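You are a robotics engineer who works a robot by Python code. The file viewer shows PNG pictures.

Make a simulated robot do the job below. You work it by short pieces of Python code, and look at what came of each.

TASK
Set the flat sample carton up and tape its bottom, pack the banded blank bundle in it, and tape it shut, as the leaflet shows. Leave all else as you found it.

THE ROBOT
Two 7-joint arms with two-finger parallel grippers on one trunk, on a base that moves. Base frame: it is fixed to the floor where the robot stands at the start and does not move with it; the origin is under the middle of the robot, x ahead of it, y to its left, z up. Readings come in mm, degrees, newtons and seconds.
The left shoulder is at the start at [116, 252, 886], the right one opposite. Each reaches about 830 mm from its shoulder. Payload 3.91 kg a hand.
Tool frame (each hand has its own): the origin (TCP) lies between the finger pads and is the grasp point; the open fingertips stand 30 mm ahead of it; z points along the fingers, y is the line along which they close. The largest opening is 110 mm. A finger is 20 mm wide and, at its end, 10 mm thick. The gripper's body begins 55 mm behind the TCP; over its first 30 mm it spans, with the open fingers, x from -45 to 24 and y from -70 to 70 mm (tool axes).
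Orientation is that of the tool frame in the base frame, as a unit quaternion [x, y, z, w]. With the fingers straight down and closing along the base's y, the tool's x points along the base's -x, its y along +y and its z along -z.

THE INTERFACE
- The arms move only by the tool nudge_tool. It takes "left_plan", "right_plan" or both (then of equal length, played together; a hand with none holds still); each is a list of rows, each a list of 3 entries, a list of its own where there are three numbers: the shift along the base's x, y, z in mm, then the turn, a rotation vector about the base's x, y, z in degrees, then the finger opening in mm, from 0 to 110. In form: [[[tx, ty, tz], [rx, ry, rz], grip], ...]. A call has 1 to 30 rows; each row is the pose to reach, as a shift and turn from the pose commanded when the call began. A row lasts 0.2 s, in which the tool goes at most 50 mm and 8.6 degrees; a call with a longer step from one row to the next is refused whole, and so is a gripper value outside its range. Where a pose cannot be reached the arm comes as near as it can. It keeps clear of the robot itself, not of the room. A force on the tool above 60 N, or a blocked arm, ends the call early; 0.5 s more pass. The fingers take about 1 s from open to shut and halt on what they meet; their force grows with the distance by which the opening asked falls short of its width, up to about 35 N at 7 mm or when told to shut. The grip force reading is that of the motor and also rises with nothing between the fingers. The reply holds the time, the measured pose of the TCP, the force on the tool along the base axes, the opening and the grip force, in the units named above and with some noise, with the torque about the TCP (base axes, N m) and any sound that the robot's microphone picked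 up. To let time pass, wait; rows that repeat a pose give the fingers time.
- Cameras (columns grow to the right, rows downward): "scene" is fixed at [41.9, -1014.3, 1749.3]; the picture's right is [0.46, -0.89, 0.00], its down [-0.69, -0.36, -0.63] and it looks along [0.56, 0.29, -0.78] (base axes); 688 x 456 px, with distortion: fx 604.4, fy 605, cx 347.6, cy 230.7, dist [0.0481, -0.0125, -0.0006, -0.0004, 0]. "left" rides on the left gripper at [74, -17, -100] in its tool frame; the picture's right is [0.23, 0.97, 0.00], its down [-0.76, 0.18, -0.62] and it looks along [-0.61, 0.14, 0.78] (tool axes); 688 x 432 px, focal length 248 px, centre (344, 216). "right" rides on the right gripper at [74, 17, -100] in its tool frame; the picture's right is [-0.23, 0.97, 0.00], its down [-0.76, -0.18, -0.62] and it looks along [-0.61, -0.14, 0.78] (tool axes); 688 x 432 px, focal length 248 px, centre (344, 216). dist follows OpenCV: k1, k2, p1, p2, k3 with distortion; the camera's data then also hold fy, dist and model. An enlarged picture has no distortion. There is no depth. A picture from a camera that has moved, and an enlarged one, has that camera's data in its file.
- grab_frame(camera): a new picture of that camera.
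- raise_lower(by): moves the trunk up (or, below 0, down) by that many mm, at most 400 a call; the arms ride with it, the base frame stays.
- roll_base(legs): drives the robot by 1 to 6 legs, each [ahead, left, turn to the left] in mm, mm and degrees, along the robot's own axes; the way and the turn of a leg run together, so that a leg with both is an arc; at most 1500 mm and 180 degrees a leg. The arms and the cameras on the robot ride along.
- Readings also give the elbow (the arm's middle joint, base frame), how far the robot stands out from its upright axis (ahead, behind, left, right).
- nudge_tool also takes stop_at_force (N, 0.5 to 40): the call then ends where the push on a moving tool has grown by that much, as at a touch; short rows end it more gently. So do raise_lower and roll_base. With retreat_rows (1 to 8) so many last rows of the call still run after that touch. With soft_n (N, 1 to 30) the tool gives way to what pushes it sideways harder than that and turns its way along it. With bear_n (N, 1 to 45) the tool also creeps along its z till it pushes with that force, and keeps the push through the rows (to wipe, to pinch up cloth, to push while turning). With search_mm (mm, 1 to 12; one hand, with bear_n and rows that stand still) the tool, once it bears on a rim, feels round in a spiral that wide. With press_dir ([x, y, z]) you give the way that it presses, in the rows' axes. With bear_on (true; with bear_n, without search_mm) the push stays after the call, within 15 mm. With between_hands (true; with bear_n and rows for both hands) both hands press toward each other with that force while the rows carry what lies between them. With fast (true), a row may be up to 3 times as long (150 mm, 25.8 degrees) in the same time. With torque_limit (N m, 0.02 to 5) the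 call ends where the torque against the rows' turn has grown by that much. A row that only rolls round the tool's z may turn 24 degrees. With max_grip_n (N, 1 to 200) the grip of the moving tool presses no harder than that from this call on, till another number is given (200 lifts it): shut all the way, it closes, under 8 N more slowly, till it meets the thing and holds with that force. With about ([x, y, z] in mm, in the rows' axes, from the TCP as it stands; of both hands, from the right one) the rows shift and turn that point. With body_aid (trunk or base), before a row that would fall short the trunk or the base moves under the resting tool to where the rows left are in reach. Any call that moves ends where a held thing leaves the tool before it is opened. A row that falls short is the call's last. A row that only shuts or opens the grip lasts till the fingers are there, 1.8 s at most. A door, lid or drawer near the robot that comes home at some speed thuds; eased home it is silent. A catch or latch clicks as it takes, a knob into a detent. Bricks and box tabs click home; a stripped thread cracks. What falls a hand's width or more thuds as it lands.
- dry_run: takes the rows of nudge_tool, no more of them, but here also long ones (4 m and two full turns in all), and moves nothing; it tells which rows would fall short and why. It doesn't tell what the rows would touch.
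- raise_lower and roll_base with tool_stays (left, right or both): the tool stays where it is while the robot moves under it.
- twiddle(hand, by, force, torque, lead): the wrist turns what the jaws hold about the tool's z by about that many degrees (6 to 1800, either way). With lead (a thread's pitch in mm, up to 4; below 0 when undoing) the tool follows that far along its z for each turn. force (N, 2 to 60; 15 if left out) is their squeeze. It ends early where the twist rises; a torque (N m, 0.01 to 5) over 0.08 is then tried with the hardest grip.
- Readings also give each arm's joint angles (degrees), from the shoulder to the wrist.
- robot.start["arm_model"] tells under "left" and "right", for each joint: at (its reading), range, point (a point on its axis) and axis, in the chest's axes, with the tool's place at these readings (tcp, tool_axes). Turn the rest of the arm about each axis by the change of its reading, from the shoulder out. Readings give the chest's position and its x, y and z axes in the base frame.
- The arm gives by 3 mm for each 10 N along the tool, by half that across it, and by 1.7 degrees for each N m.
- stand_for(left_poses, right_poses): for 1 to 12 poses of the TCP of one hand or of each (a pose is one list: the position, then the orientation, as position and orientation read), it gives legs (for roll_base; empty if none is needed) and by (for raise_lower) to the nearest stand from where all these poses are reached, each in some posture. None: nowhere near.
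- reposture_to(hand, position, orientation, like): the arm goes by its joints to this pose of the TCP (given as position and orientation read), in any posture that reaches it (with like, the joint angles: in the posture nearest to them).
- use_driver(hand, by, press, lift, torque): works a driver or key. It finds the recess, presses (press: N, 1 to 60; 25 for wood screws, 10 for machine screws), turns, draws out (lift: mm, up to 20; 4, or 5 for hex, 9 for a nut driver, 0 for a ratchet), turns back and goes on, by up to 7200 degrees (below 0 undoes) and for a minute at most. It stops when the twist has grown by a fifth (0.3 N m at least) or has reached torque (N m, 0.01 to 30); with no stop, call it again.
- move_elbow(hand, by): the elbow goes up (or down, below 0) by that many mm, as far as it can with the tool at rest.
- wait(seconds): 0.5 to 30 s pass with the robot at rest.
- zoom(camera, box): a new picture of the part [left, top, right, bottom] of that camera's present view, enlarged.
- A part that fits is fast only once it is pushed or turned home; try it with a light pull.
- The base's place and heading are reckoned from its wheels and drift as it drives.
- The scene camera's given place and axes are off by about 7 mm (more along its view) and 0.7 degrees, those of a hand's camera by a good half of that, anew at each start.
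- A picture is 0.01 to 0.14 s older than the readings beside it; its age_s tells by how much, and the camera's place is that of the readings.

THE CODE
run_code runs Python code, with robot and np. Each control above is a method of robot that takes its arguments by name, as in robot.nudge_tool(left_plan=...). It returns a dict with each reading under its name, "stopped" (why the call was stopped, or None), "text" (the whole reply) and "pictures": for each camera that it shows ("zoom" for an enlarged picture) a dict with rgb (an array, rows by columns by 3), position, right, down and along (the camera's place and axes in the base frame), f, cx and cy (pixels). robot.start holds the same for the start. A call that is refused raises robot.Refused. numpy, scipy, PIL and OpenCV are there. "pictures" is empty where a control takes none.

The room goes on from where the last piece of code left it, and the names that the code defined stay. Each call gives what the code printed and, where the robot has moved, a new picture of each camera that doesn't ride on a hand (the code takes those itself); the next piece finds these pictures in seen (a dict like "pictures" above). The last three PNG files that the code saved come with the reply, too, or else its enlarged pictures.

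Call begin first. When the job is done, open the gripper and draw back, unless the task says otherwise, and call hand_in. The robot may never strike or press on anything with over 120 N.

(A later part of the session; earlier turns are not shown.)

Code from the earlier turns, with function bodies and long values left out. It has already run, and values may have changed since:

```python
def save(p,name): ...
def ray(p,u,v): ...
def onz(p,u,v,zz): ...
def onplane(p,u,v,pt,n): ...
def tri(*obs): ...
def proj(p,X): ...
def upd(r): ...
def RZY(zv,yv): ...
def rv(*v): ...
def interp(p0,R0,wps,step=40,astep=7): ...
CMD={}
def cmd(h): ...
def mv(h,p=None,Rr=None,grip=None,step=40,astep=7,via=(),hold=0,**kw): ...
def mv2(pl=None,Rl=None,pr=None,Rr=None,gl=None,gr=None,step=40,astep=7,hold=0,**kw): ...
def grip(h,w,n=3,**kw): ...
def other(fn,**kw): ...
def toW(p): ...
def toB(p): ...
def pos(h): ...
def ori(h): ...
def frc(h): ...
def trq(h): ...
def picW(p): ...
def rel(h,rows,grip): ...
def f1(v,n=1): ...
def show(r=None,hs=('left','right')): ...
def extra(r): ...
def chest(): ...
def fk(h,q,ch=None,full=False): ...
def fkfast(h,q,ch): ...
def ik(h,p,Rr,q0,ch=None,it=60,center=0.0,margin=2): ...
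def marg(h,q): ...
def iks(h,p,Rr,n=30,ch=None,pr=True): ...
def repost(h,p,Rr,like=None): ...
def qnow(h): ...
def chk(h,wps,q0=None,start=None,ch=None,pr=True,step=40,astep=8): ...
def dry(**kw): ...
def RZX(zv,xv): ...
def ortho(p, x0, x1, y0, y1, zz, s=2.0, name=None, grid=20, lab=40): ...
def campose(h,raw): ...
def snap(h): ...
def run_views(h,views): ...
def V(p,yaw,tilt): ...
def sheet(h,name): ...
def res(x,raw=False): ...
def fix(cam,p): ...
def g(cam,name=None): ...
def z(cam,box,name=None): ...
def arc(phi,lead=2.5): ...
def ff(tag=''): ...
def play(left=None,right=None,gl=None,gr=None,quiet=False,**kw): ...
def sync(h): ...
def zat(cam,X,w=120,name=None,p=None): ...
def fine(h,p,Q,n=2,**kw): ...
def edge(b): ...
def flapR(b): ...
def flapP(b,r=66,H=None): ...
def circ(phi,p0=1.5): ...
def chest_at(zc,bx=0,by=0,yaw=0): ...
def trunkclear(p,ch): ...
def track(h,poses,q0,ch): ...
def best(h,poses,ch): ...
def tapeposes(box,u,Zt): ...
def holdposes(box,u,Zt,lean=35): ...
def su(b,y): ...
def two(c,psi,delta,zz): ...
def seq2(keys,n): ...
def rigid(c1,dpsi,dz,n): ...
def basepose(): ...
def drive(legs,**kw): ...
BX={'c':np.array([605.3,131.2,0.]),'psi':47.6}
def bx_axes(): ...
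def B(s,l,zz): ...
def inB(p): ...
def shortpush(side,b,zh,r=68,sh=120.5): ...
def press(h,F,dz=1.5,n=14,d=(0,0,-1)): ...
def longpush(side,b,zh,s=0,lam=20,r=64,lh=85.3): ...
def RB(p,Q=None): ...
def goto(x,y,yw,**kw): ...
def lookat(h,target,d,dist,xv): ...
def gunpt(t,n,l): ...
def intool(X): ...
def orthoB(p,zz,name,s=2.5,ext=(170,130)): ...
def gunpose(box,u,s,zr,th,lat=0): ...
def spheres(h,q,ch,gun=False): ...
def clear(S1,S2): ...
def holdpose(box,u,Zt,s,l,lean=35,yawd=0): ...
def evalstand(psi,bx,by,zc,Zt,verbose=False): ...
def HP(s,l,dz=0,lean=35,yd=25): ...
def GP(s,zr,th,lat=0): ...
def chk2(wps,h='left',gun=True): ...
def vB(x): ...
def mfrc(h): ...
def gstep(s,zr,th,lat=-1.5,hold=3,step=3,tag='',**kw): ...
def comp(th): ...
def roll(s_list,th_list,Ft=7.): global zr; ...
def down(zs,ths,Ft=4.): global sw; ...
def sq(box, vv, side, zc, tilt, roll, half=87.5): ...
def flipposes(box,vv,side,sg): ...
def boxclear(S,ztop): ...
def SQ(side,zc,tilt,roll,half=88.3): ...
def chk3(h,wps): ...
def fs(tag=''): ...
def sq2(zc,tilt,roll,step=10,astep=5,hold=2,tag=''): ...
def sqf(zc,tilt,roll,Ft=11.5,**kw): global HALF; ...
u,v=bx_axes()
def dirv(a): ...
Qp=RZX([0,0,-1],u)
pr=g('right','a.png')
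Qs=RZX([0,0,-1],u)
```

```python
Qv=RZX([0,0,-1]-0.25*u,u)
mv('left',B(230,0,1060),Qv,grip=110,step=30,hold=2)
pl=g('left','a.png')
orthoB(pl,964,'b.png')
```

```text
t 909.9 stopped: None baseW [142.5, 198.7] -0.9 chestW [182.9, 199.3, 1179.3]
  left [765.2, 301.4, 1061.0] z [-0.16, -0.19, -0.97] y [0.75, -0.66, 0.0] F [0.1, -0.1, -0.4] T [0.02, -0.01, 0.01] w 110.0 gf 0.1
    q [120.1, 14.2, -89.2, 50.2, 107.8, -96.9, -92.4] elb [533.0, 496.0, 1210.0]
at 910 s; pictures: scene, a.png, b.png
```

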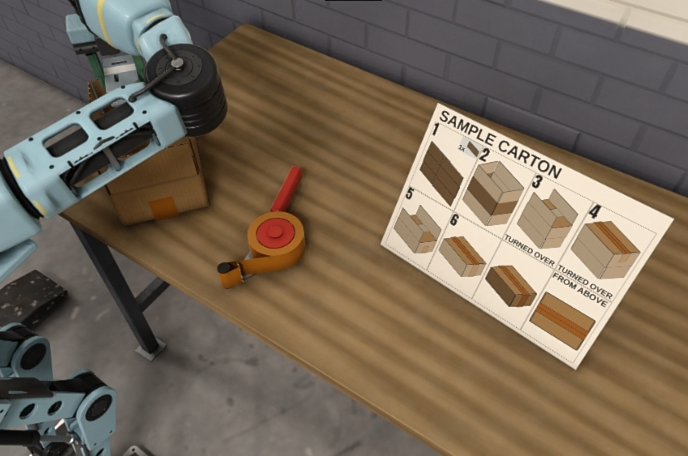

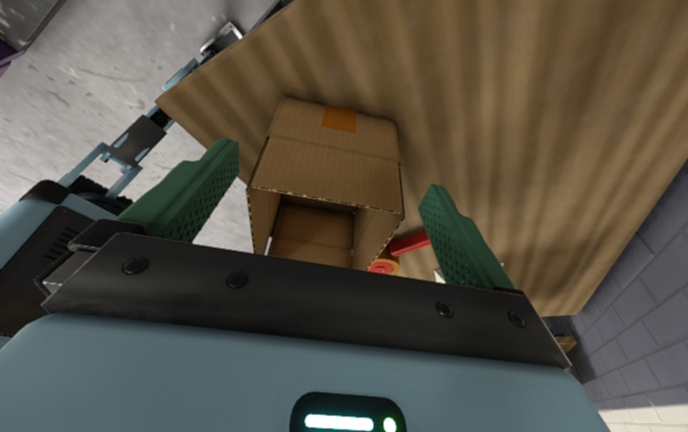

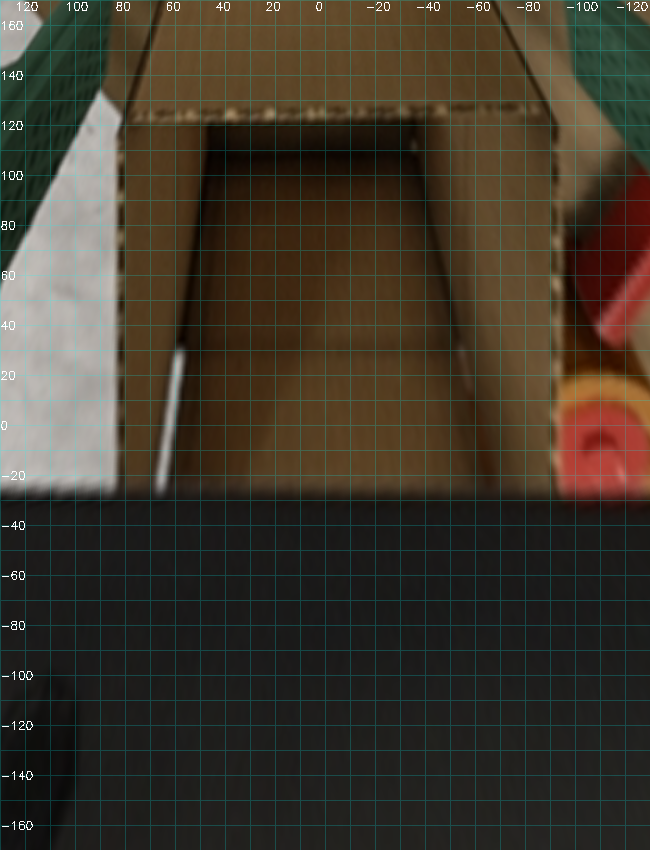

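```python
BX['c']=B(3,5.5,0);print(BX)
sync('right') if False else None
d=pos('right')-cmd('right')[0];print('offset',d)
mv('right',B(-10,0,1010)-[d[0],d[1],0],Qp,step=15,hold=1)
mv('right',B(-10,0,925)-[d[0],d[1],0],Qp,step=10,hold=2,stop_at_force=5)
print(inB(pos('right')))
pl=g('left','a.png');pr=g('right','b.png')
```

```text
{'c': array([619.8, 125.6,   0. ]), 'psi': 48.85}
offset [ 1.4 -2.7  1. ]
t 911.3 stopped: None baseW [142.6, 198.7] -0.9 chestW [183.1, 199.3, 1179.3]
  right [613.7, 118.4, 1011.1] z [-0.01, 0.0, -1.0] y [0.75, -0.66, -0.01] F [1.0, 0.5, -11.9] T [-0.02, -0.02, 0.0] w 55.9 gf 34.9
    q [114.4, 24.8, -86.3, 101.5, -87.8, 93.9, 26.9] elb [507.0, -171.0, 1181.0]
t 915.3 stopped: None baseW [142.6, 198.7] -0.9 chestW [182.9, 199.3, 1179.5]
  right [613.9, 116.8, 928.7] z [-0.01, 0.0, -1.0] y [0.75, -0.66, -0.01] F [0.0, -0.2, -10.8] T [0.0, -0.05, -0.01] w 55.9 gf 35.0
    q [107.0, 25.0, -91.6, 100.9, -96.0, 87.0, 26.2] elb [508.0, -170.0, 1136.0]
[-10.5   1.4 928.7]
at 915 s; pictures: scene, a.png, b.png
```

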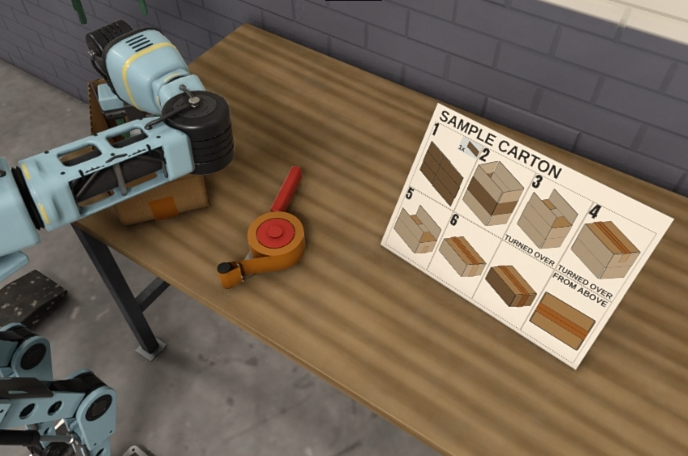

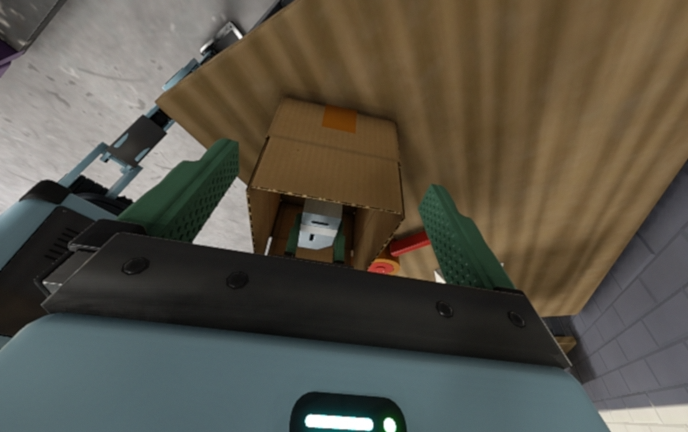

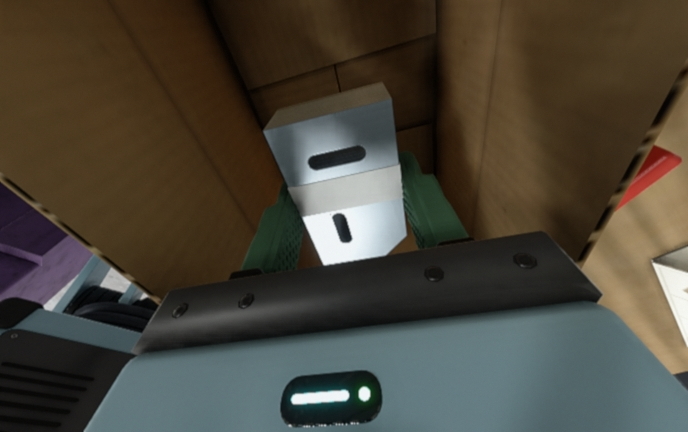

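```python
d=pos('right')-cmd('right')[0];d[2]=0
mv('right',B(-5,0,880)-d,Qp,step=10,hold=2,stop_at_force=4)
Qv=RZX([0,0,-1]-0.6*u,u)
chk2([(B(200,-10,1050),Qv)],'left',gun=False)
mv('left',B(200,-10,1050),Qv,step=20,hold=2)
pl=g('left','a.png');pr=g('right','b.png');orthoB(pr,786,'c.png')
```

```text
t 917.7 stopped: None baseW [142.5, 198.7] -0.9 chestW [182.9, 199.3, 1179.5]
  right [617.4, 122.8, 882.4] z [-0.01, 0.0, -1.0] y [0.75, -0.66, -0.01] F [-0.5, -0.1, -12.7] T [-0.02, -0.02, -0.04] w 55.9 gf 35.2
    q [102.9, 23.3, -93.9, 97.7, -100.2, 83.4, 25.3] elb [506.0, -165.0, 1114.0]
   [744.0, 283.0, 1050.0] [114.0, 14.0, -83.0, 47.0, 117.0, -99.0, -94.0] err 0.0 marg 16 clear 84
t 918.8 stopped: None baseW [142.6, 198.7] -0.9 chestW [182.9, 199.3, 1179.5]
  left [745.0, 283.8, 1051.5] z [-0.34, -0.38, -0.86] y [0.75, -0.66, -0.0] F [-0.1, 0.6, 0.0] T [-0.04, -0.0, 0.03] w 110.0 gf 0.1
    q [114.5, 14.3, -82.8, 46.4, 116.8, -99.8, -93.8] elb [536.0, 497.0, 1183.0]
at 919 s; pictures: scene, a.png, b.png, c.png
```

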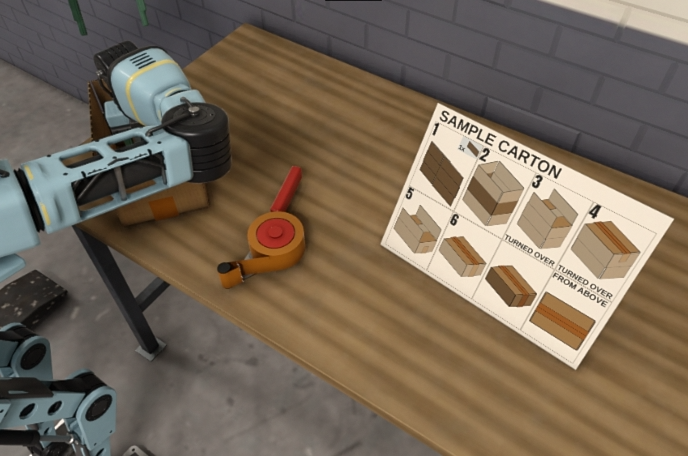

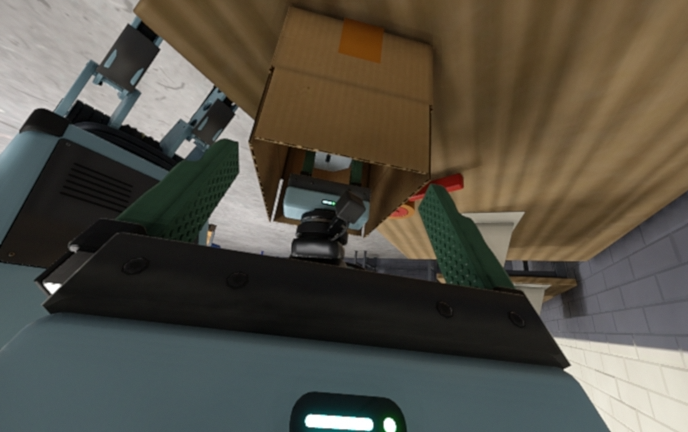

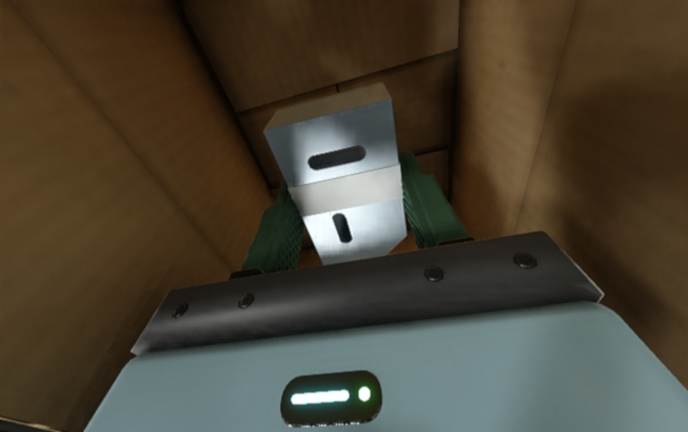

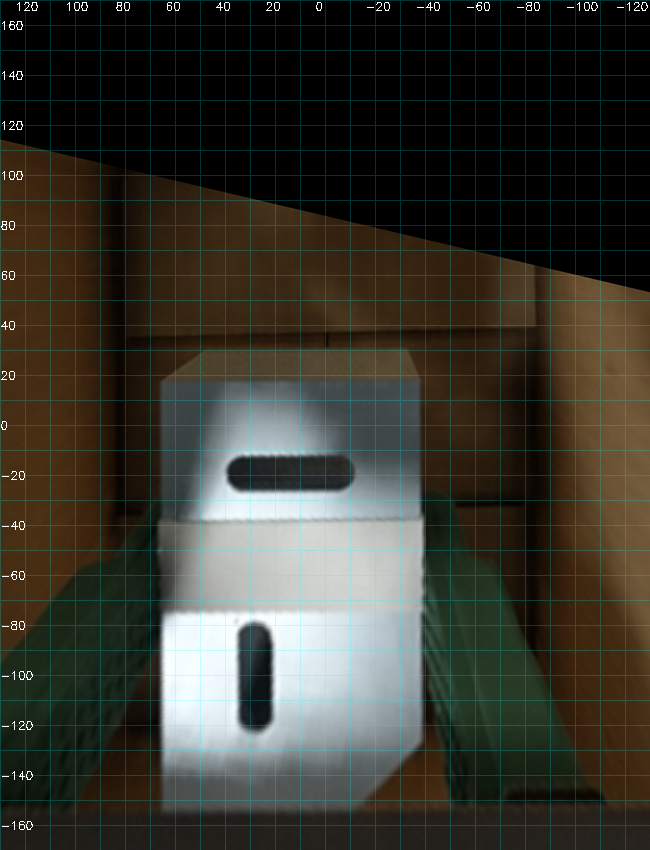

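```python
d=pos('right')-cmd('right')[0];d[2]=0
mv('right',B(3,0,878)-d,Qp,step=5,hold=1,stop_at_force=4)
mv('right',B(3,0,836)-d,Qp,step=5,hold=2,stop_at_force=4)
print(inB(pos('right')),mfrc('right'))
for i in range(14):
    r=mv('right',cmd('right')[0]+[0,0,-1.5],step=2,hold=2,quiet=True)
    print(f1(inB(pos('right'))),f1(vB(mfrc('right'))),f1(vB(trq('right')),2))
    if mfrc('right')[2]>-1.0: break
pl=z('left',[230,60,440,250],'a.png');pr=g('right','b.png')
```

```text
t 919.6 stopped: None baseW [142.6, 198.7] -0.9 chestW [183.0, 199.3, 1179.5]
  right [621.7, 127.4, 880.0] z [-0.01, 0.0, -1.0] y [0.76, -0.66, -0.01] F [-0.2, 1.2, -12.6] T [0.02, -0.02, -0.02] w 55.9 gf 34.7
    q [102.8, 22.1, -93.9, 95.9, -100.1, 83.3, 24.7] elb [508.0, -157.0, 1110.0]
t 922.0 stopped: None baseW [142.6, 198.7] -0.9 chestW [182.2, 198.5, 1180.3]
  right [620.8, 127.3, 837.7] z [-0.01, 0.0, -1.0] y [0.76, -0.66, -0.01] F [0.2, -0.1, -11.9] T [0.0, -0.02, 0.01] w 55.9 gf 34.8
    q [99.1, 21.3, -96.4, 93.2, -103.5, 79.5, 23.9] elb [503.0, -151.0, 1092.0]
[  2.   -0.3 837.7] [  0.3   0.5 -12.3]
[2.4, -0.9, 837.4] [-0.1, 0.1, -12.1] [-0.04, 0.03, 0.01]
[2.3, 0.0, 835.7] [-0.1, -0.1, -12.3] [-0.01, 0.02, -0.01]
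[3.3, -0.9, 832.9] [0.0, 0.0, -12.5] [-0.02, -0.02, -0.04]
[3.4, -0.6, 831.4] [-0.1, 0.3, -12.0] [0.01, 0.03, 0.01]
[3.3, -1.2, 829.9] [0.2, -0.1, -12.1] [-0.01, -0.02, 0.02]
[2.2, -0.7, 829.3] [0.3, 0.2, -12.4] [-0.02, 0.02, 0.02]
[0.1, -0.9, 827.2] [-0.3, -0.4, -12.4] [0.01, 0.02, -0.02]
[1.8, -2.0, 826.7] [-0.2, -0.1, -12.2] [-0.02, 0.01, -0.04]
[3.1, -2.4, 823.6] [-0.0, 0.2, -11.9] [-0.05, 0.06, -0.01]
[3.3, -2.2, 823.5] [0.1, -0.4, -9.6] [-0.07, 0.04, 0.01]
[3.4, -2.3, 823.4] [-1.3, -0.7, -3.6] [-0.11, 0.06, 0.02]
[3.4, -2.3, 823.3] [-0.8, -0.8, -0.7] [-0.1, 0.05, 0.0]
at 931 s; pictures: scene, a.png, b.png
```

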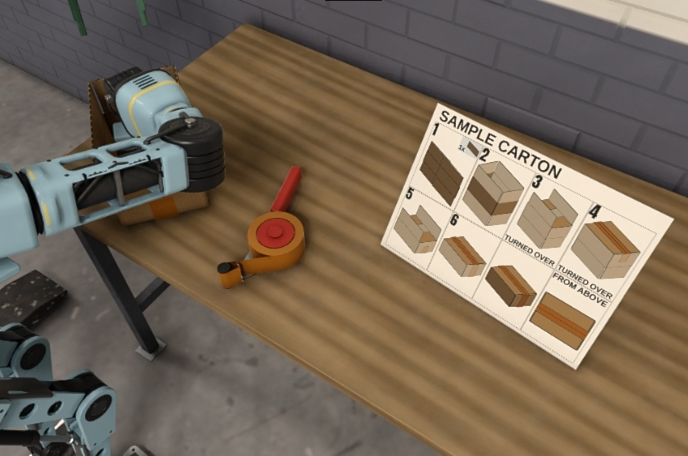

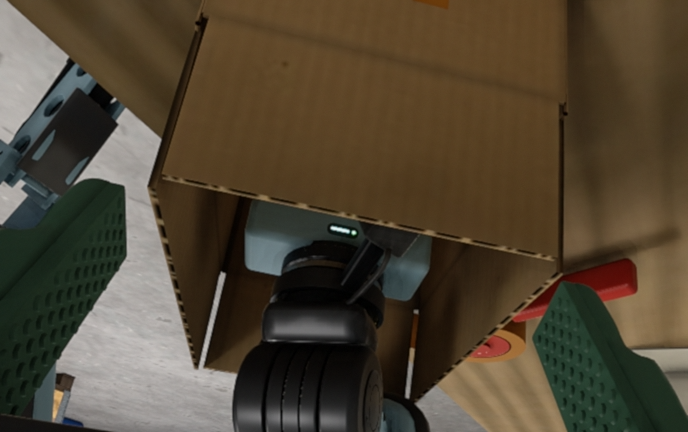

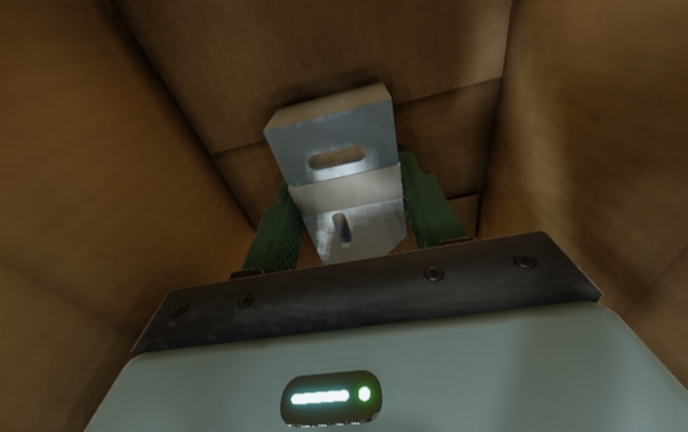

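```python
grip('right',70,4)
p0=cmd('right')[0]
mv('right',p0+[0,0,45],step=5,hold=1,stop_at_force=4)
mv('right',p0+[0,0,170],step=10,hold=1,stop_at_force=5)
mv('right',p0+[0,0,260],step=20,hold=2)
pr=g('right','a.png');orthoB(pr,816,'b.png');orthoB(pr,964,'c.png')
```

```text
t 932.5 stopped: None baseW [142.6, 198.7] -0.9 chestW [181.9, 198.9, 1180.5]
  right [619.9, 129.1, 823.4] z [-0.01, 0.0, -1.0] y [0.75, -0.66, -0.01] F [0.2, -0.5, -0.8] T [-0.01, 0.03, 0.01] w 70.1 gf 0.1
    q [97.7, 20.8, -97.0, 92.0, -104.8, 78.2, 23.6] elb [502.0, -150.0, 1084.0]
t 935.4 stopped: None baseW [142.5, 198.7] -0.9 chestW [181.9, 198.9, 1180.5]
  right [621.9, 129.0, 864.6] z [-0.01, 0.0, -1.0] y [0.75, -0.66, -0.01] F [0.4, 0.0, -0.2] T [-0.0, 0.01, -0.01] w 70.1 gf 0.0
    q [101.1, 21.7, -94.6, 94.6, -101.7, 81.9, 24.2] elb [508.0, -154.0, 1107.0]
t 940.7 stopped: None baseW [142.6, 198.7] -0.9 chestW [181.8, 198.9, 1180.5]
  right [620.1, 128.0, 989.8] z [-0.0, 0.0, -1.0] y [0.75, -0.66, -0.0] F [0.5, -0.3, -0.6] T [0.03, 0.03, 0.02] w 70.1 gf 0.1
    q [111.3, 22.9, -86.6, 98.9, -90.9, 92.9, 25.9] elb [511.0, -158.0, 1165.0]
t 942.2 stopped: None baseW [142.6, 198.7] -0.9 chestW [182.9, 199.5, 1179.0]
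  right [622.2, 126.0, 1079.6] z [-0.01, 0.0, -1.0] y [0.75, -0.66, -0.01] F [-0.0, 0.2, 0.5] T [-0.01, 0.01, 0.05] w 70.1 gf 0.1
    q [120.0, 22.0, -81.9, 96.0, -82.2, 99.8, 25.1] elb [510.0, -156.0, 1216.0]
at 942 s; pictures: scene, a.png, b.png, c.png
```

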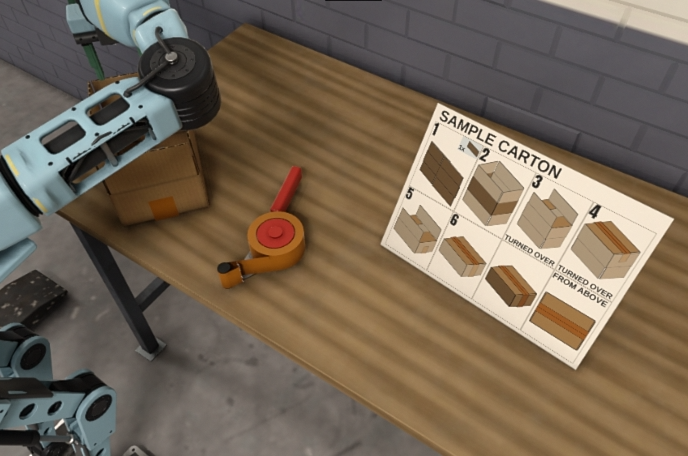

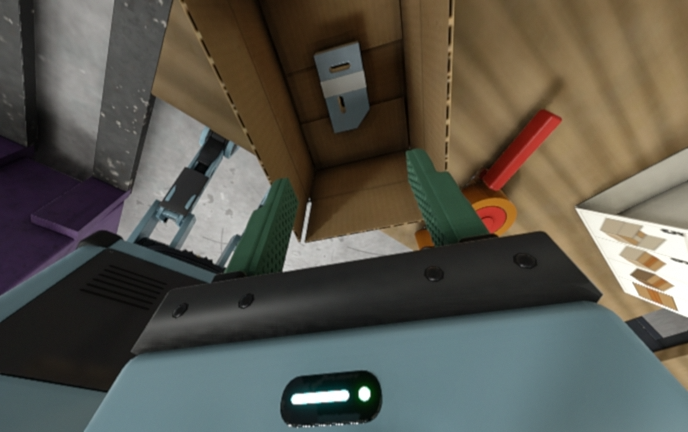

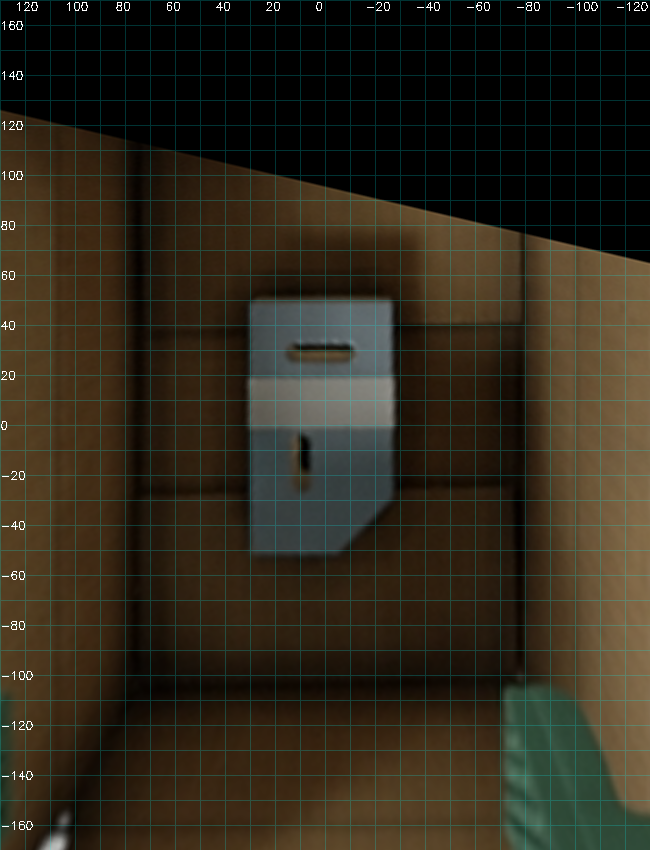

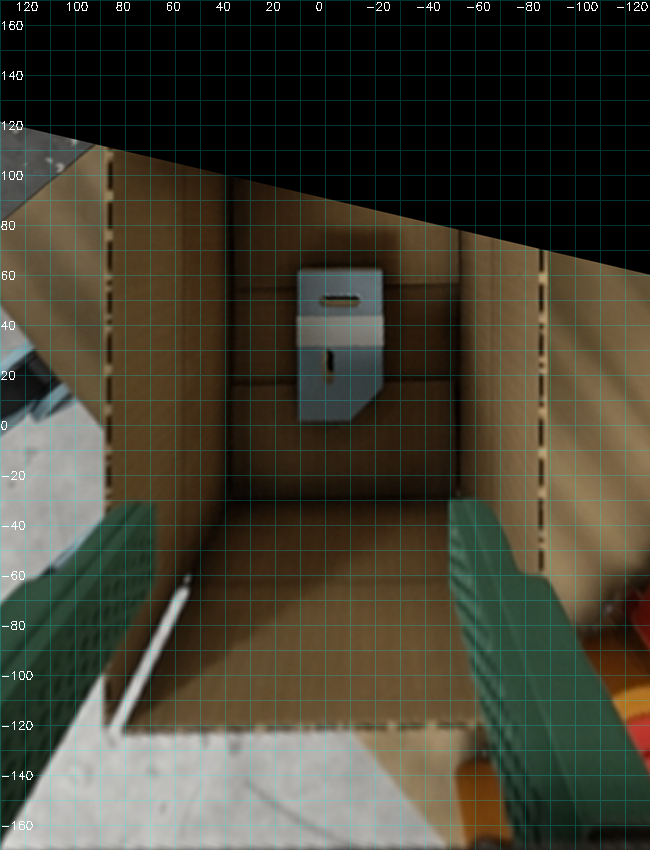

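```python
pl=z('left',[230,0,450,138],'a.png')
def evalpair(WL,WR_,qL,qR,ch):
    qL=np.array(qL,float);qR=np.array(qR,float);w=0;ml=mr=99;cl=999
    for i,((pl_,Ql),(pr_,Qr)) in enumerate(zip(WL,WR_)):
        qL,e,ea,_=ik('left',pl_,Ql,qL,ch,it=50 if i==0 else 20,center=0.05);w=max(w,e+3*ea);ml=min(ml,marg('left',qL))
        qR,e,ea,_=ik('right',pr_,Qr,qR,ch,it=50 if i==0 else 20,center=0.05);w=max(w,e+3*ea);mr=min(mr,marg('right',qR))
        cl=min(cl,clear(spheres('left',qL,ch),spheres('right',qR,ch)))
    return round(w,1),round(ml),round(mr),round(cl),f1(qL,0),f1(qR,0)
bs=[0,30,60,90,112]
for by in (195,150,110):
  for zc in (1180,1120):
    ch=chest_at(zc,142,by,0)
    print(by,zc,'short',evalpair([(shortpush(1,b,878),RZX([0,0,-1],u)) for b in bs],[(shortpush(-1,b,878),RZX([0,0,-1],-u)) for b in bs],[110,10,-90,70,90,-85,-70],[100,22,-96,94,75,-79,25],ch))
    print(by,zc,'long',evalpair([longpush(-1,b,881) for b in bs[:4]],[longpush(1,b,881) for b in bs[:4]],[110,10,-90,70,90,-85,20],[100,22,-96,94,75,-79,-65],ch))
```

```text
195 1180 short (np.float64(0.0), 26, 19, 1, [107.0, 5.0, -95.0, 73.0, 85.0, -82.0, -62.0], [107.0, 33.0, -97.0, 110.0, 80.0, -82.0, 29.0])
195 1180 long (np.float64(0.0), 22, 22, 39, [107.0, 15.0, -95.0, 106.0, 64.0, -73.0, 54.0], [104.0, 27.0, -87.0, 82.0, 101.0, -85.0, -85.0])
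195 1120 short (np.float64(0.0), 21, 17, 1, [118.0, 7.0, -94.0, 79.0, 90.0, -86.0, -59.0], [118.0, 35.0, -95.0, 115.0, 88.0, -86.0, 32.0])
195 1120 long (np.float64(0.0), 20, 18, 39, [117.0, 15.0, -92.0, 110.0, 72.0, -77.0, 56.0], [114.0, 29.0, -86.0, 87.0, 106.0, -88.0, -81.0])
150 1180 short (np.float64(0.0), 26, 22, 1, [108.0, 13.0, -95.0, 80.0, 84.0, -82.0, -63.0], [108.0, 26.0, -98.0, 106.0, 81.0, -82.0, 33.0])
150 1180 long (np.float64(0.0), 17, 23, 39, [106.0, 23.0, -94.0, 112.0, 64.0, -73.0, 52.0], [104.0, 20.0, -87.0, 78.0, 100.0, -84.0, -83.0])
150 1120 short (np.float64(0.0), 21, 20, 1, [118.0, 14.0, -94.0, 86.0, 90.0, -86.0, -60.0], [119.0, 27.0, -95.0, 111.0, 88.0, -85.0, 36.0])
150 1120 long (np.float64(0.0), 15, 19, 39, [116.0, 23.0, -91.0, 116.0, 71.0, -77.0, 54.0], [114.0, 22.0, -86.0, 84.0, 105.0, -88.0, -78.0])
110 1180 short (np.float64(0.0), 26, 25, 1, [108.0, 19.0, -95.0, 85.0, 84.0, -82.0, -64.0], [108.0, 19.0, -98.0, 102.0, 82.0, -82.0, 35.0])
110 1180 long (np.float64(0.0), 13, 23, 39, [105.0, 30.0, -93.0, 116.0, 64.0, -73.0, 49.0], [104.0, 14.0, -87.0, 74.0, 100.0, -84.0, -81.0])
110 1120 short (np.float64(0.0), 21, 22, 1, [118.0, 21.0, -94.0, 91.0, 90.0, -86.0, -61.0], [119.0, 20.0, -95.0, 107.0, 89.0, -85.0, 38.0])
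110 1120 long (np.float64(0.0), 11, 19, 39, [115.0, 30.0, -90.0, 120.0, 72.0, -77.0, 51.0], [113.0, 16.0, -85.0, 79.0, 104.0, -87.0, -76.0])
at 942 s; pictures: a.png
```

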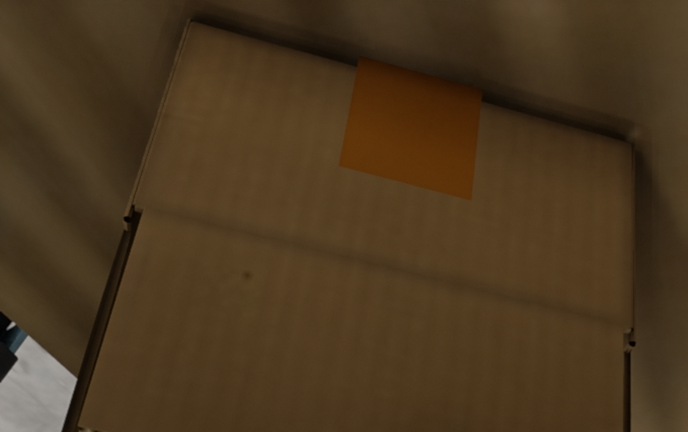

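```python
for px in [(400,267),(200,220),(600,319),(405,182),(420,72),(133,213),(630,338)]:
    print(px,f1(inB(onplane(pl,*px,B(122.5,0,0),u))))
def sp(side,b,zh=877,lam=12,r=68,sh=120.3,l=0):
    br=np.radians(b);la=np.radians(lam);d=np.array([-np.sin(br),np.cos(br)]);m=np.array([np.cos(br),np.sin(br)])
    ex=np.array([np.cos(la),-np.sin(la)]);ez=np.array([-np.sin(la),-np.cos(la)])
    T=r*d+2*m+10*ex if b<=90-lam else (r-20)*d+2*m-10*ex
    T=T-30*ez
    return B(side*(sh+T[0]),l,zh+T[1]),RZX(side*u*ez[0]+[0,0,ez[1]],side*u)
ch=chest()
print(evalpair([sp(1,b) for b in bs],[sp(-1,b) for b in bs],[110,10,-90,70,90,-85,-70],[100,22,-96,94,75,-79,25],ch))
print(evalpair([sp(1,-25)],[sp(-1,-25)],[110,10,-90,70,90,-85,-70],[100,22,-96,94,75,-79,25],ch))
o=iks('right',[600,-130,1090],RZX([0,0,-1],-u),n=12)
o=iks('right',sp(-1,-25)[0]+[0,0,90],sp(-1,-25)[1],n=12)
```

```text
(400, 267) [122.5, 2.7, 873.6]
(200, 220) [122.5, -64.2, 876.7]
(600, 319) [122.5, 75.7, 872.5]
(405, 182) [122.5, 0.4, 833.4]
(420, 72) [122.5, 0.2, 773.0]
(133, 213) [122.5, -84.6, 881.3]
(630, 338) [122.5, 87.2, 877.5]
(np.float64(0.0), 27, 11, 70, [103.0, 10.0, -90.0, 73.0, 92.0, -80.0, -68.0], [100.0, 41.0, -92.0, 120.0, 70.0, -75.0, 31.0])
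(np.float64(0.0), 26, 6, 267, [109.0, 14.0, -87.0, 64.0, 97.0, -89.0, -81.0], [108.0, 58.0, -88.0, 138.0, 80.0, -80.0, 30.0])
    [-21.0, 125.0, 50.0, 108.0, 113.0, -82.0, -7.0] elb [354.0, -314.0, 1309.0] m 22
    [129.0, 61.0, -90.0, 108.0, 101.0, -100.0, -2.0] elb [374.0, -332.0, 1221.0] m 15
    [-5.0, 140.0, 23.0, 108.0, -51.0, 66.0, 162.0] elb [342.0, -260.0, 1390.0] m 7
    [166.0, 50.0, -141.0, 108.0, -62.0, 76.0, 170.0] elb [349.0, -299.0, 1339.0] m 2
    [118.0, 58.0, -81.0, 136.0, -84.0, 87.0, -151.0] elb [394.0, -321.0, 1195.0] m 8
    [-26.0, 126.0, 60.0, 136.0, -76.0, 66.0, -154.0] elb [368.0, -309.0, 1301.0] m 8
    [-23.0, 128.0, 56.0, 136.0, 105.0, -63.0, 25.0] elb [364.0, -304.0, 1314.0] m 8
at 942 s; pictures: none, as the robot has not moved
```

```python
bs2=[-25,0,30,60,90,112]
for bx_,by in ((110,195),(100,170),(90,150),(110,150),(100,130)):
    ch=chest_at(1180,bx_,by,0)
    print(bx_,by,'short',evalpair([sp(1,b) for b in bs2],[sp(-1,b) for b in bs2],[110,10,-90,70,90,-85,-70],[100,22,-96,94,75,-79,25],ch))
    print(bx_,by,'long',evalpair([longpush(-1,b,881) for b in bs2[:5]],[longpush(1,b,881) for b in bs2[:5]],[110,10,-90,70,90,-85,20],[100,22,-96,94,75,-79,-65],ch))
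```

```text
110 195 short (np.float64(0.0), 24, 14, 70, [104.0, 4.0, -88.0, 58.0, 92.0, -83.0, -78.0], [102.0, 39.0, -91.0, 112.0, 72.0, -75.0, 26.0])
110 195 long (np.float64(0.0), 22, 19, 39, [106.0, 14.0, -93.0, 100.0, 66.0, -72.0, 48.0], [104.0, 22.0, -86.0, 71.0, 101.0, -87.0, -91.0])
100 170 short (np.float64(0.0), 24, 16, 70, [104.0, 7.0, -88.0, 58.0, 92.0, -83.0, -81.0], [103.0, 34.0, -91.0, 108.0, 72.0, -75.0, 27.0])
100 170 long (np.float64(0.0), 21, 18, 39, [106.0, 18.0, -93.0, 101.0, 66.0, -72.0, 45.0], [104.0, 17.0, -86.0, 66.0, 100.0, -87.0, -92.0])
90 150 short (np.float64(0.0), 23, 19, 70, [104.0, 8.0, -87.0, 57.0, 92.0, -84.0, -83.0], [103.0, 30.0, -91.0, 105.0, 73.0, -75.0, 27.0])
90 150 long (np.float64(0.1), 21, 17, 39, [105.0, 21.0, -92.0, 101.0, 67.0, -71.0, 42.0], [104.0, 13.0, -85.0, 60.0, 100.0, -88.0, -93.0])
110 150 short (np.float64(0.0), 24, 15, 70, [104.0, 11.0, -89.0, 65.0, 92.0, -82.0, -79.0], [103.0, 32.0, -92.0, 109.0, 72.0, -75.0, 30.0])
110 150 long (np.float64(0.0), 17, 19, 39, [105.0, 22.0, -93.0, 105.0, 66.0, -72.0, 46.0], [104.0, 16.0, -86.0, 67.0, 100.0, -87.0, -89.0])
100 130 short (np.float64(0.0), 23, 18, 70, [104.0, 13.0, -88.0, 64.0, 93.0, -83.0, -81.0], [103.0, 28.0, -92.0, 105.0, 72.0, -75.0, 30.0])
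100 130 long (np.float64(0.0), 18, 19, 39, [105.0, 25.0, -92.0, 105.0, 66.0, -72.0, 42.0], [104.0, 11.0, -85.0, 61.0, 100.0, -87.0, -90.0])
at 942 s; pictures: none, as the robot has not moved
```

```python
mv2(pl=B(215,-10,1090),Rl=RZX([0,0,-1]-0.2*u,u),pr=[600,-100,1090],Rr=RZX([0,0,-1],dirv(48.85)),step=30)
goto(100,165,-0.9)
repost('right',[560,-130,1090],RZX([0,0,-1],-u),[129,61,-90,108,101,-100,-2])
```

```text
t 944.4 stopped: None baseW [142.6, 198.7] -0.9 chestW [181.3, 200.3, 1181.2]
  left [752.2, 296.2, 1089.1] z [-0.13, -0.15, -0.98] y [0.75, -0.66, -0.0] F [0.3, 0.9, -0.2] T [-0.03, -0.03, 0.02] w 110.0 gf 0.0
    q [121.9, 14.9, -87.4, 54.8, 105.9, -98.8, -87.8] elb [530.0, 502.0, 1228.0]
  right [602.5, -102.5, 1092.7] z [-0.01, 0.0, -1.0] y [0.75, -0.66, -0.01] F [0.4, -0.3, 0.5] T [0.0, 0.0, -0.01] w 70.1 gf 0.1
    q [118.2, 56.7, -77.7, 108.2, -81.5, 104.9, 2.9] elb [398.0, -318.0, 1201.0]
t 946.0 stopped: None baseW [99.4, 166.8] -1.0 chestW [140.6, 166.4, 1181.9]
  left [710.9, 262.9, 1089.9] z [-0.13, -0.15, -0.98] y [0.75, -0.66, -0.0] F [0.1, 0.7, 0.6] T [0.01, 0.02, 0.02] w 110.0 gf 0.1
    q [121.9, 14.9, -87.4, 54.8, 105.9, -98.8, -87.8] elb [488.0, 469.0, 1229.0]
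  right [560.2, -136.2, 1092.5] z [-0.01, 0.0, -1.0] y [0.75, -0.66, -0.01] F [0.1, 0.6, 0.3] T [0.01, 0.01, 0.02] w 70.1 gf 0.1
    q [118.2, 56.7, -77.7, 108.2, -81.5, 104.9, 3.0] elb [354.0, -352.0, 1196.0]
t 951.9 stopped: None baseW [99.2, 166.7] -1.0 chestW [141.8, 166.5, 1176.3]
  right [560.1, -130.7, 1090.3] z [-0.0, -0.0, -1.0] y [-0.75, 0.66, 0.0] F [1.0, -0.7, 0.2] T [0.03, 0.0, 0.0] w 70.1 gf 0.1
    q [126.6, 56.5, -87.1, 108.7, 101.4, -100.6, 3.7] elb [351.0, -352.0, 1214.0]
at 952 s; pictures: scene
```

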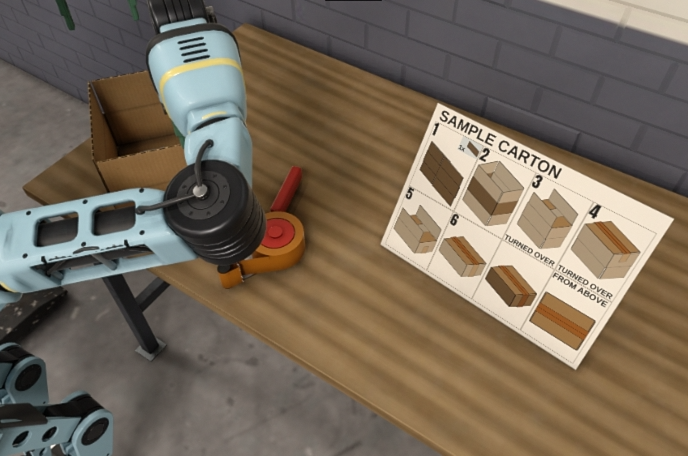

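```python
CMD.clear()
pL,QL=sp(1,-20);pR,QR=sp(-1,-20)
mv2(pl=pL+[0,0,90],Rl=QL,pr=pR+[0,0,90],Rr=QR,gl=110,gr=110,step=25,hold=2)
pl=g('left');pr=g('right')
orthoB(pl,964,'a.png');orthoB(pr,964,'b.png')
```

```text
t 953.7 stopped: None baseW [99.2, 166.7] -1.0 chestW [140.3, 166.0, 1178.5]
  left [725.4, 245.6, 1056.3] z [-0.14, -0.16, -0.98] y [0.75, -0.66, -0.0] F [-0.4, 0.4, -0.4] T [-0.02, 0.01, -0.01] w 110.0 gf 0.1
    q [119.1, 9.9, -87.5, 46.7, 103.9, -97.2, -91.5] elb [497.0, 440.0, 1212.0]
  right [515.6, 5.0, 1057.0] z [0.14, 0.16, -0.98] y [-0.75, 0.66, -0.0] F [-0.0, 0.1, 0.2] T [-0.0, 0.02, 0.03] w 109.7 gf 0.0
    q [121.0, 47.6, -85.1, 125.4, 94.7, -85.1, 28.8] elb [397.0, -313.0, 1208.0]
at 954 s; pictures: scene, a.png, b.png
```

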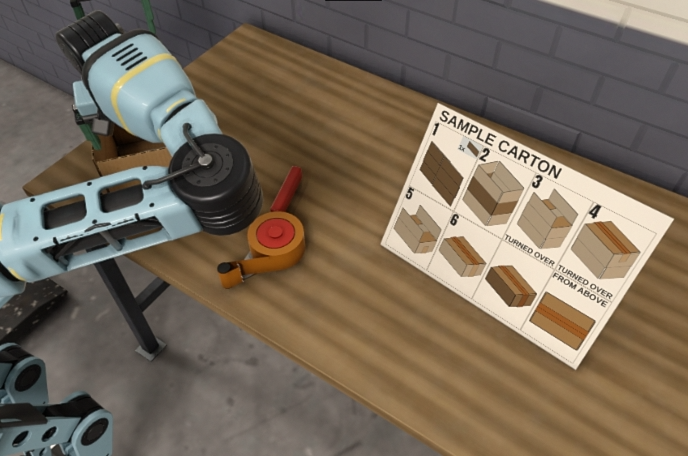

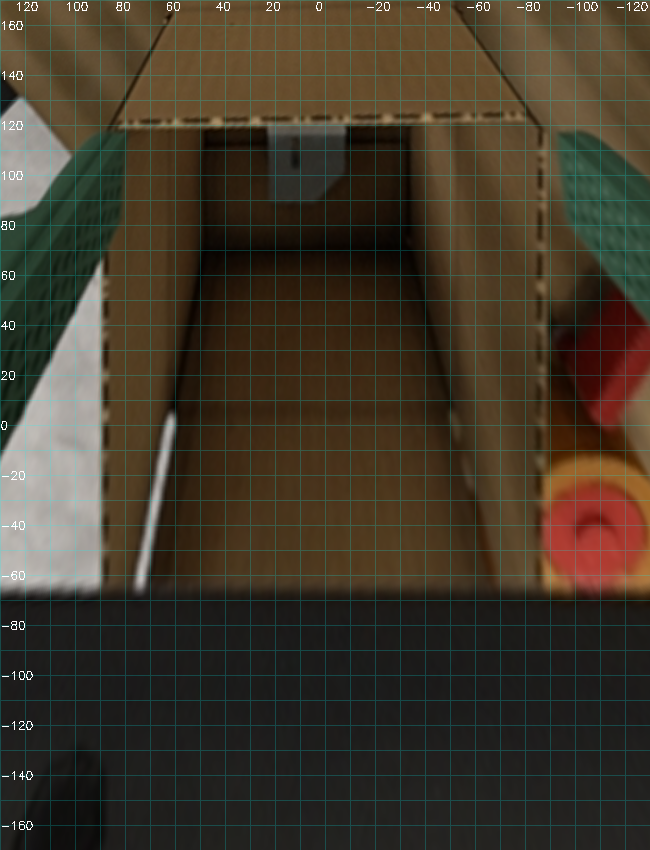

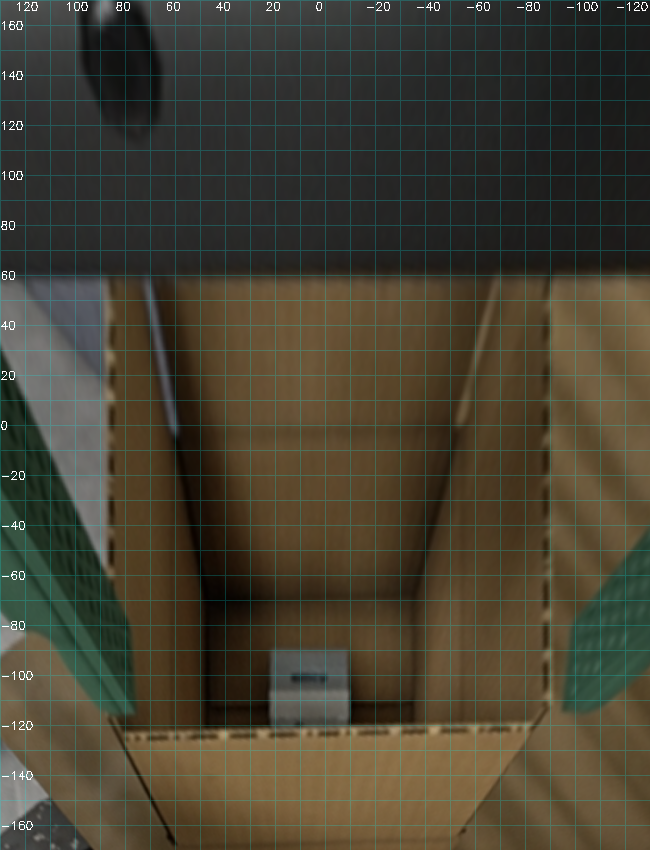

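```python
mv2(pl=pL+[0,0,60],pr=pR+[0,0,60],gl=0,gr=0,step=6,hold=1,quiet=True)
mv2(pl=pL,pr=pR,step=15,hold=1,quiet=True)
def both(WL,WR_,tag='',step=6,hold=2,**kw):
    r=mv2(pl=WL[0],Rl=WL[1],pr=WR_[0],Rr=WR_[1],step=step,astep=4,hold=hold,quiet=True,**kw)
    print(tag,'L',f1(inB(pos('left'))),f1(vB(mfrc('left'))),'R',f1(inB(pos('right'))),f1(vB(mfrc('right'))),r['stopped'] or '')
    return max(np.linalg.norm(mfrc('left')),np.linalg.norm(mfrc('right')))
for b in (-5,10,25,40,55,68,78):
    if both(sp(1,b),sp(-1,b),b)>10: break
pl=g('left','a.png');pr=g('right','b.png')
```

```text
-5 L [143.3, -0.1, 970.7] [0.3, 0.1, -0.2] R [-144.5, 0.0, 971.5] [-0.1, 0.1, -0.1] 
10 L [125.3, 0.7, 969.7] [3.2, 0.2, 0.4] R [-127.9, 0.7, 970.2] [-2.6, 0.2, 0.3] 
25 L [109.0, 2.4, 965.8] [3.9, -0.1, 2.2] R [-109.6, -1.1, 966.0] [-3.8, 0.5, 2.0] 
40 L [93.7, 0.4, 956.2] [3.8, 0.6, 1.3] R [-94.5, -1.1, 957.7] [-2.7, 0.6, 2.1] 
55 L [82.8, 2.0, 945.3] [2.6, 0.9, 2.1] R [-81.5, -0.9, 946.6] [-3.5, 0.3, 1.6] 
68 L [74.9, 0.8, 931.8] [3.1, -0.5, 2.1] R [-74.3, -1.6, 932.8] [-2.4, 1.3, 3.2] 
78 L [71.7, 0.6, 922.3] [3.1, -0.3, 3.3] R [-69.6, -2.3, 920.9] [-3.6, 0.8, 3.8]
at 964 s; pictures: scene, a.png, b.png
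```

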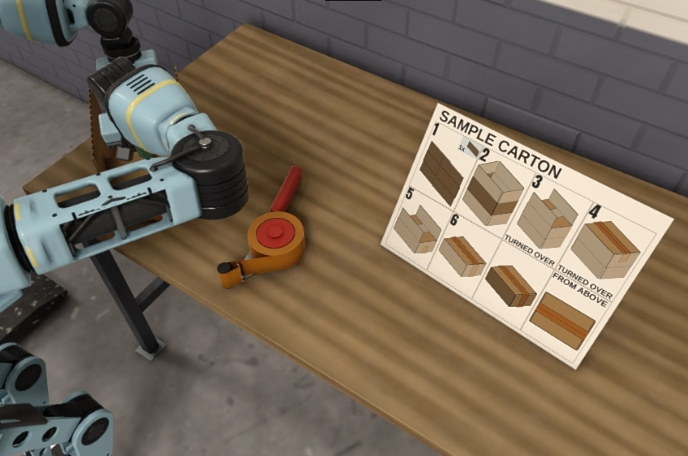

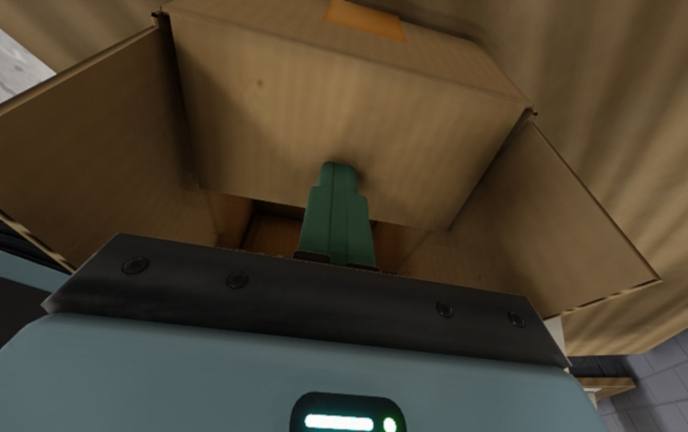

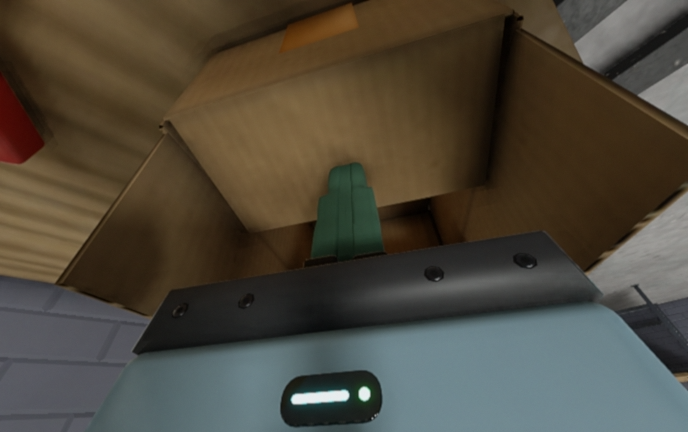

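```python
for b in (90,101,112):
    if both(sp(1,b),sp(-1,b),b)>10: break
other('wait',seconds=14) if False else robot.wait(seconds=14)
for b in (104,96,90,84,78):
    both(sp(1,b,r=68 if b>78 else 68),sp(-1,b),b,hold=3)
pl=g('left','a.png');pr=g('right','b.png')
```

```text
90 L [68.1, -0.1, 911.8] [2.2, 0.0, 3.7] R [-68.6, -2.1, 911.7] [-2.5, -0.0, 3.5] 
101 L [67.9, -0.9, 904.2] [1.5, 1.2, 4.2] R [-69.2, -0.9, 902.7] [-0.6, -1.3, 4.0] 
112 L [70.6, 0.9, 894.3] [-0.4, -1.5, 3.7] R [-72.0, -0.7, 894.4] [0.8, 0.4, 3.8] 
104 L [67.9, 1.3, 896.7] [-0.4, -0.1, 1.4] R [-68.5, -0.4, 899.3] [-0.1, -0.4, 1.1] 
96 L [68.8, 0.6, 905.6] [0.1, 0.1, 0.3] R [-68.4, -0.6, 905.5] [-0.3, 0.2, 0.8] 
90 L [68.0, -0.1, 909.0] [-0.2, 0.1, 0.6] R [-68.4, -0.4, 910.6] [-0.1, -0.3, 1.0] 
84 L [69.4, 1.1, 913.5] [-0.0, 0.2, 0.3] R [-68.2, -1.3, 915.6] [0.0, 0.7, 0.6] 
78 L [70.0, -0.8, 918.6] [-0.1, -0.4, -0.3] R [-68.9, 0.2, 920.3] [-0.2, -0.2, 0.1]
at 987 s; pictures: scene, a.png, b.png
```

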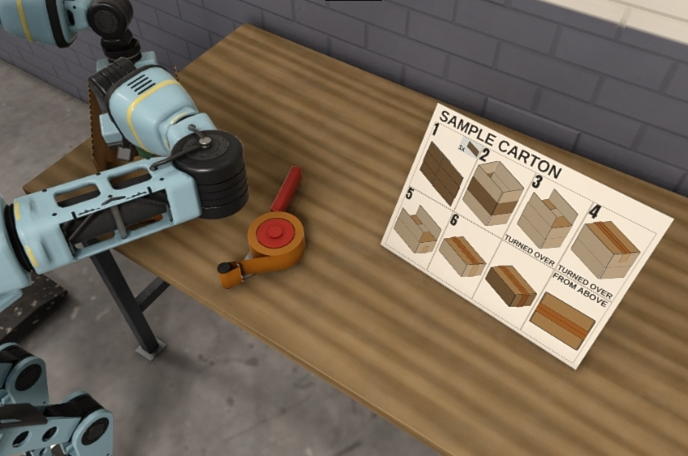

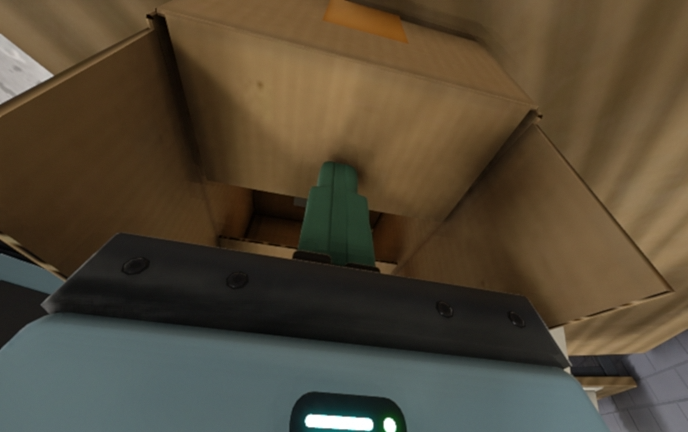

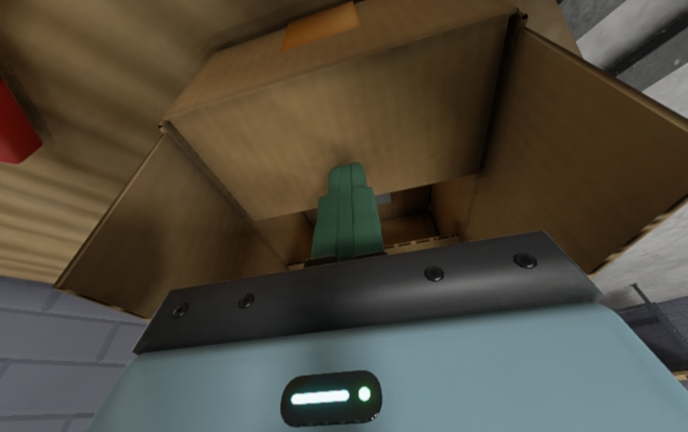

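```python
mv2(pl=cmd('left')[0]+[0,0,120]+30*u,pr=cmd('right')[0]+[0,0,120]-30*u,step=15,hold=1,quiet=True)
mv2(gl=60,gr=60,hold=3,quiet=True)
pl=g('left','a.png');pr=g('right','b.png')
orthoB(pl,880,'c.png')
```

```text
at 991 s; pictures: scene, a.png, b.png, c.png
```

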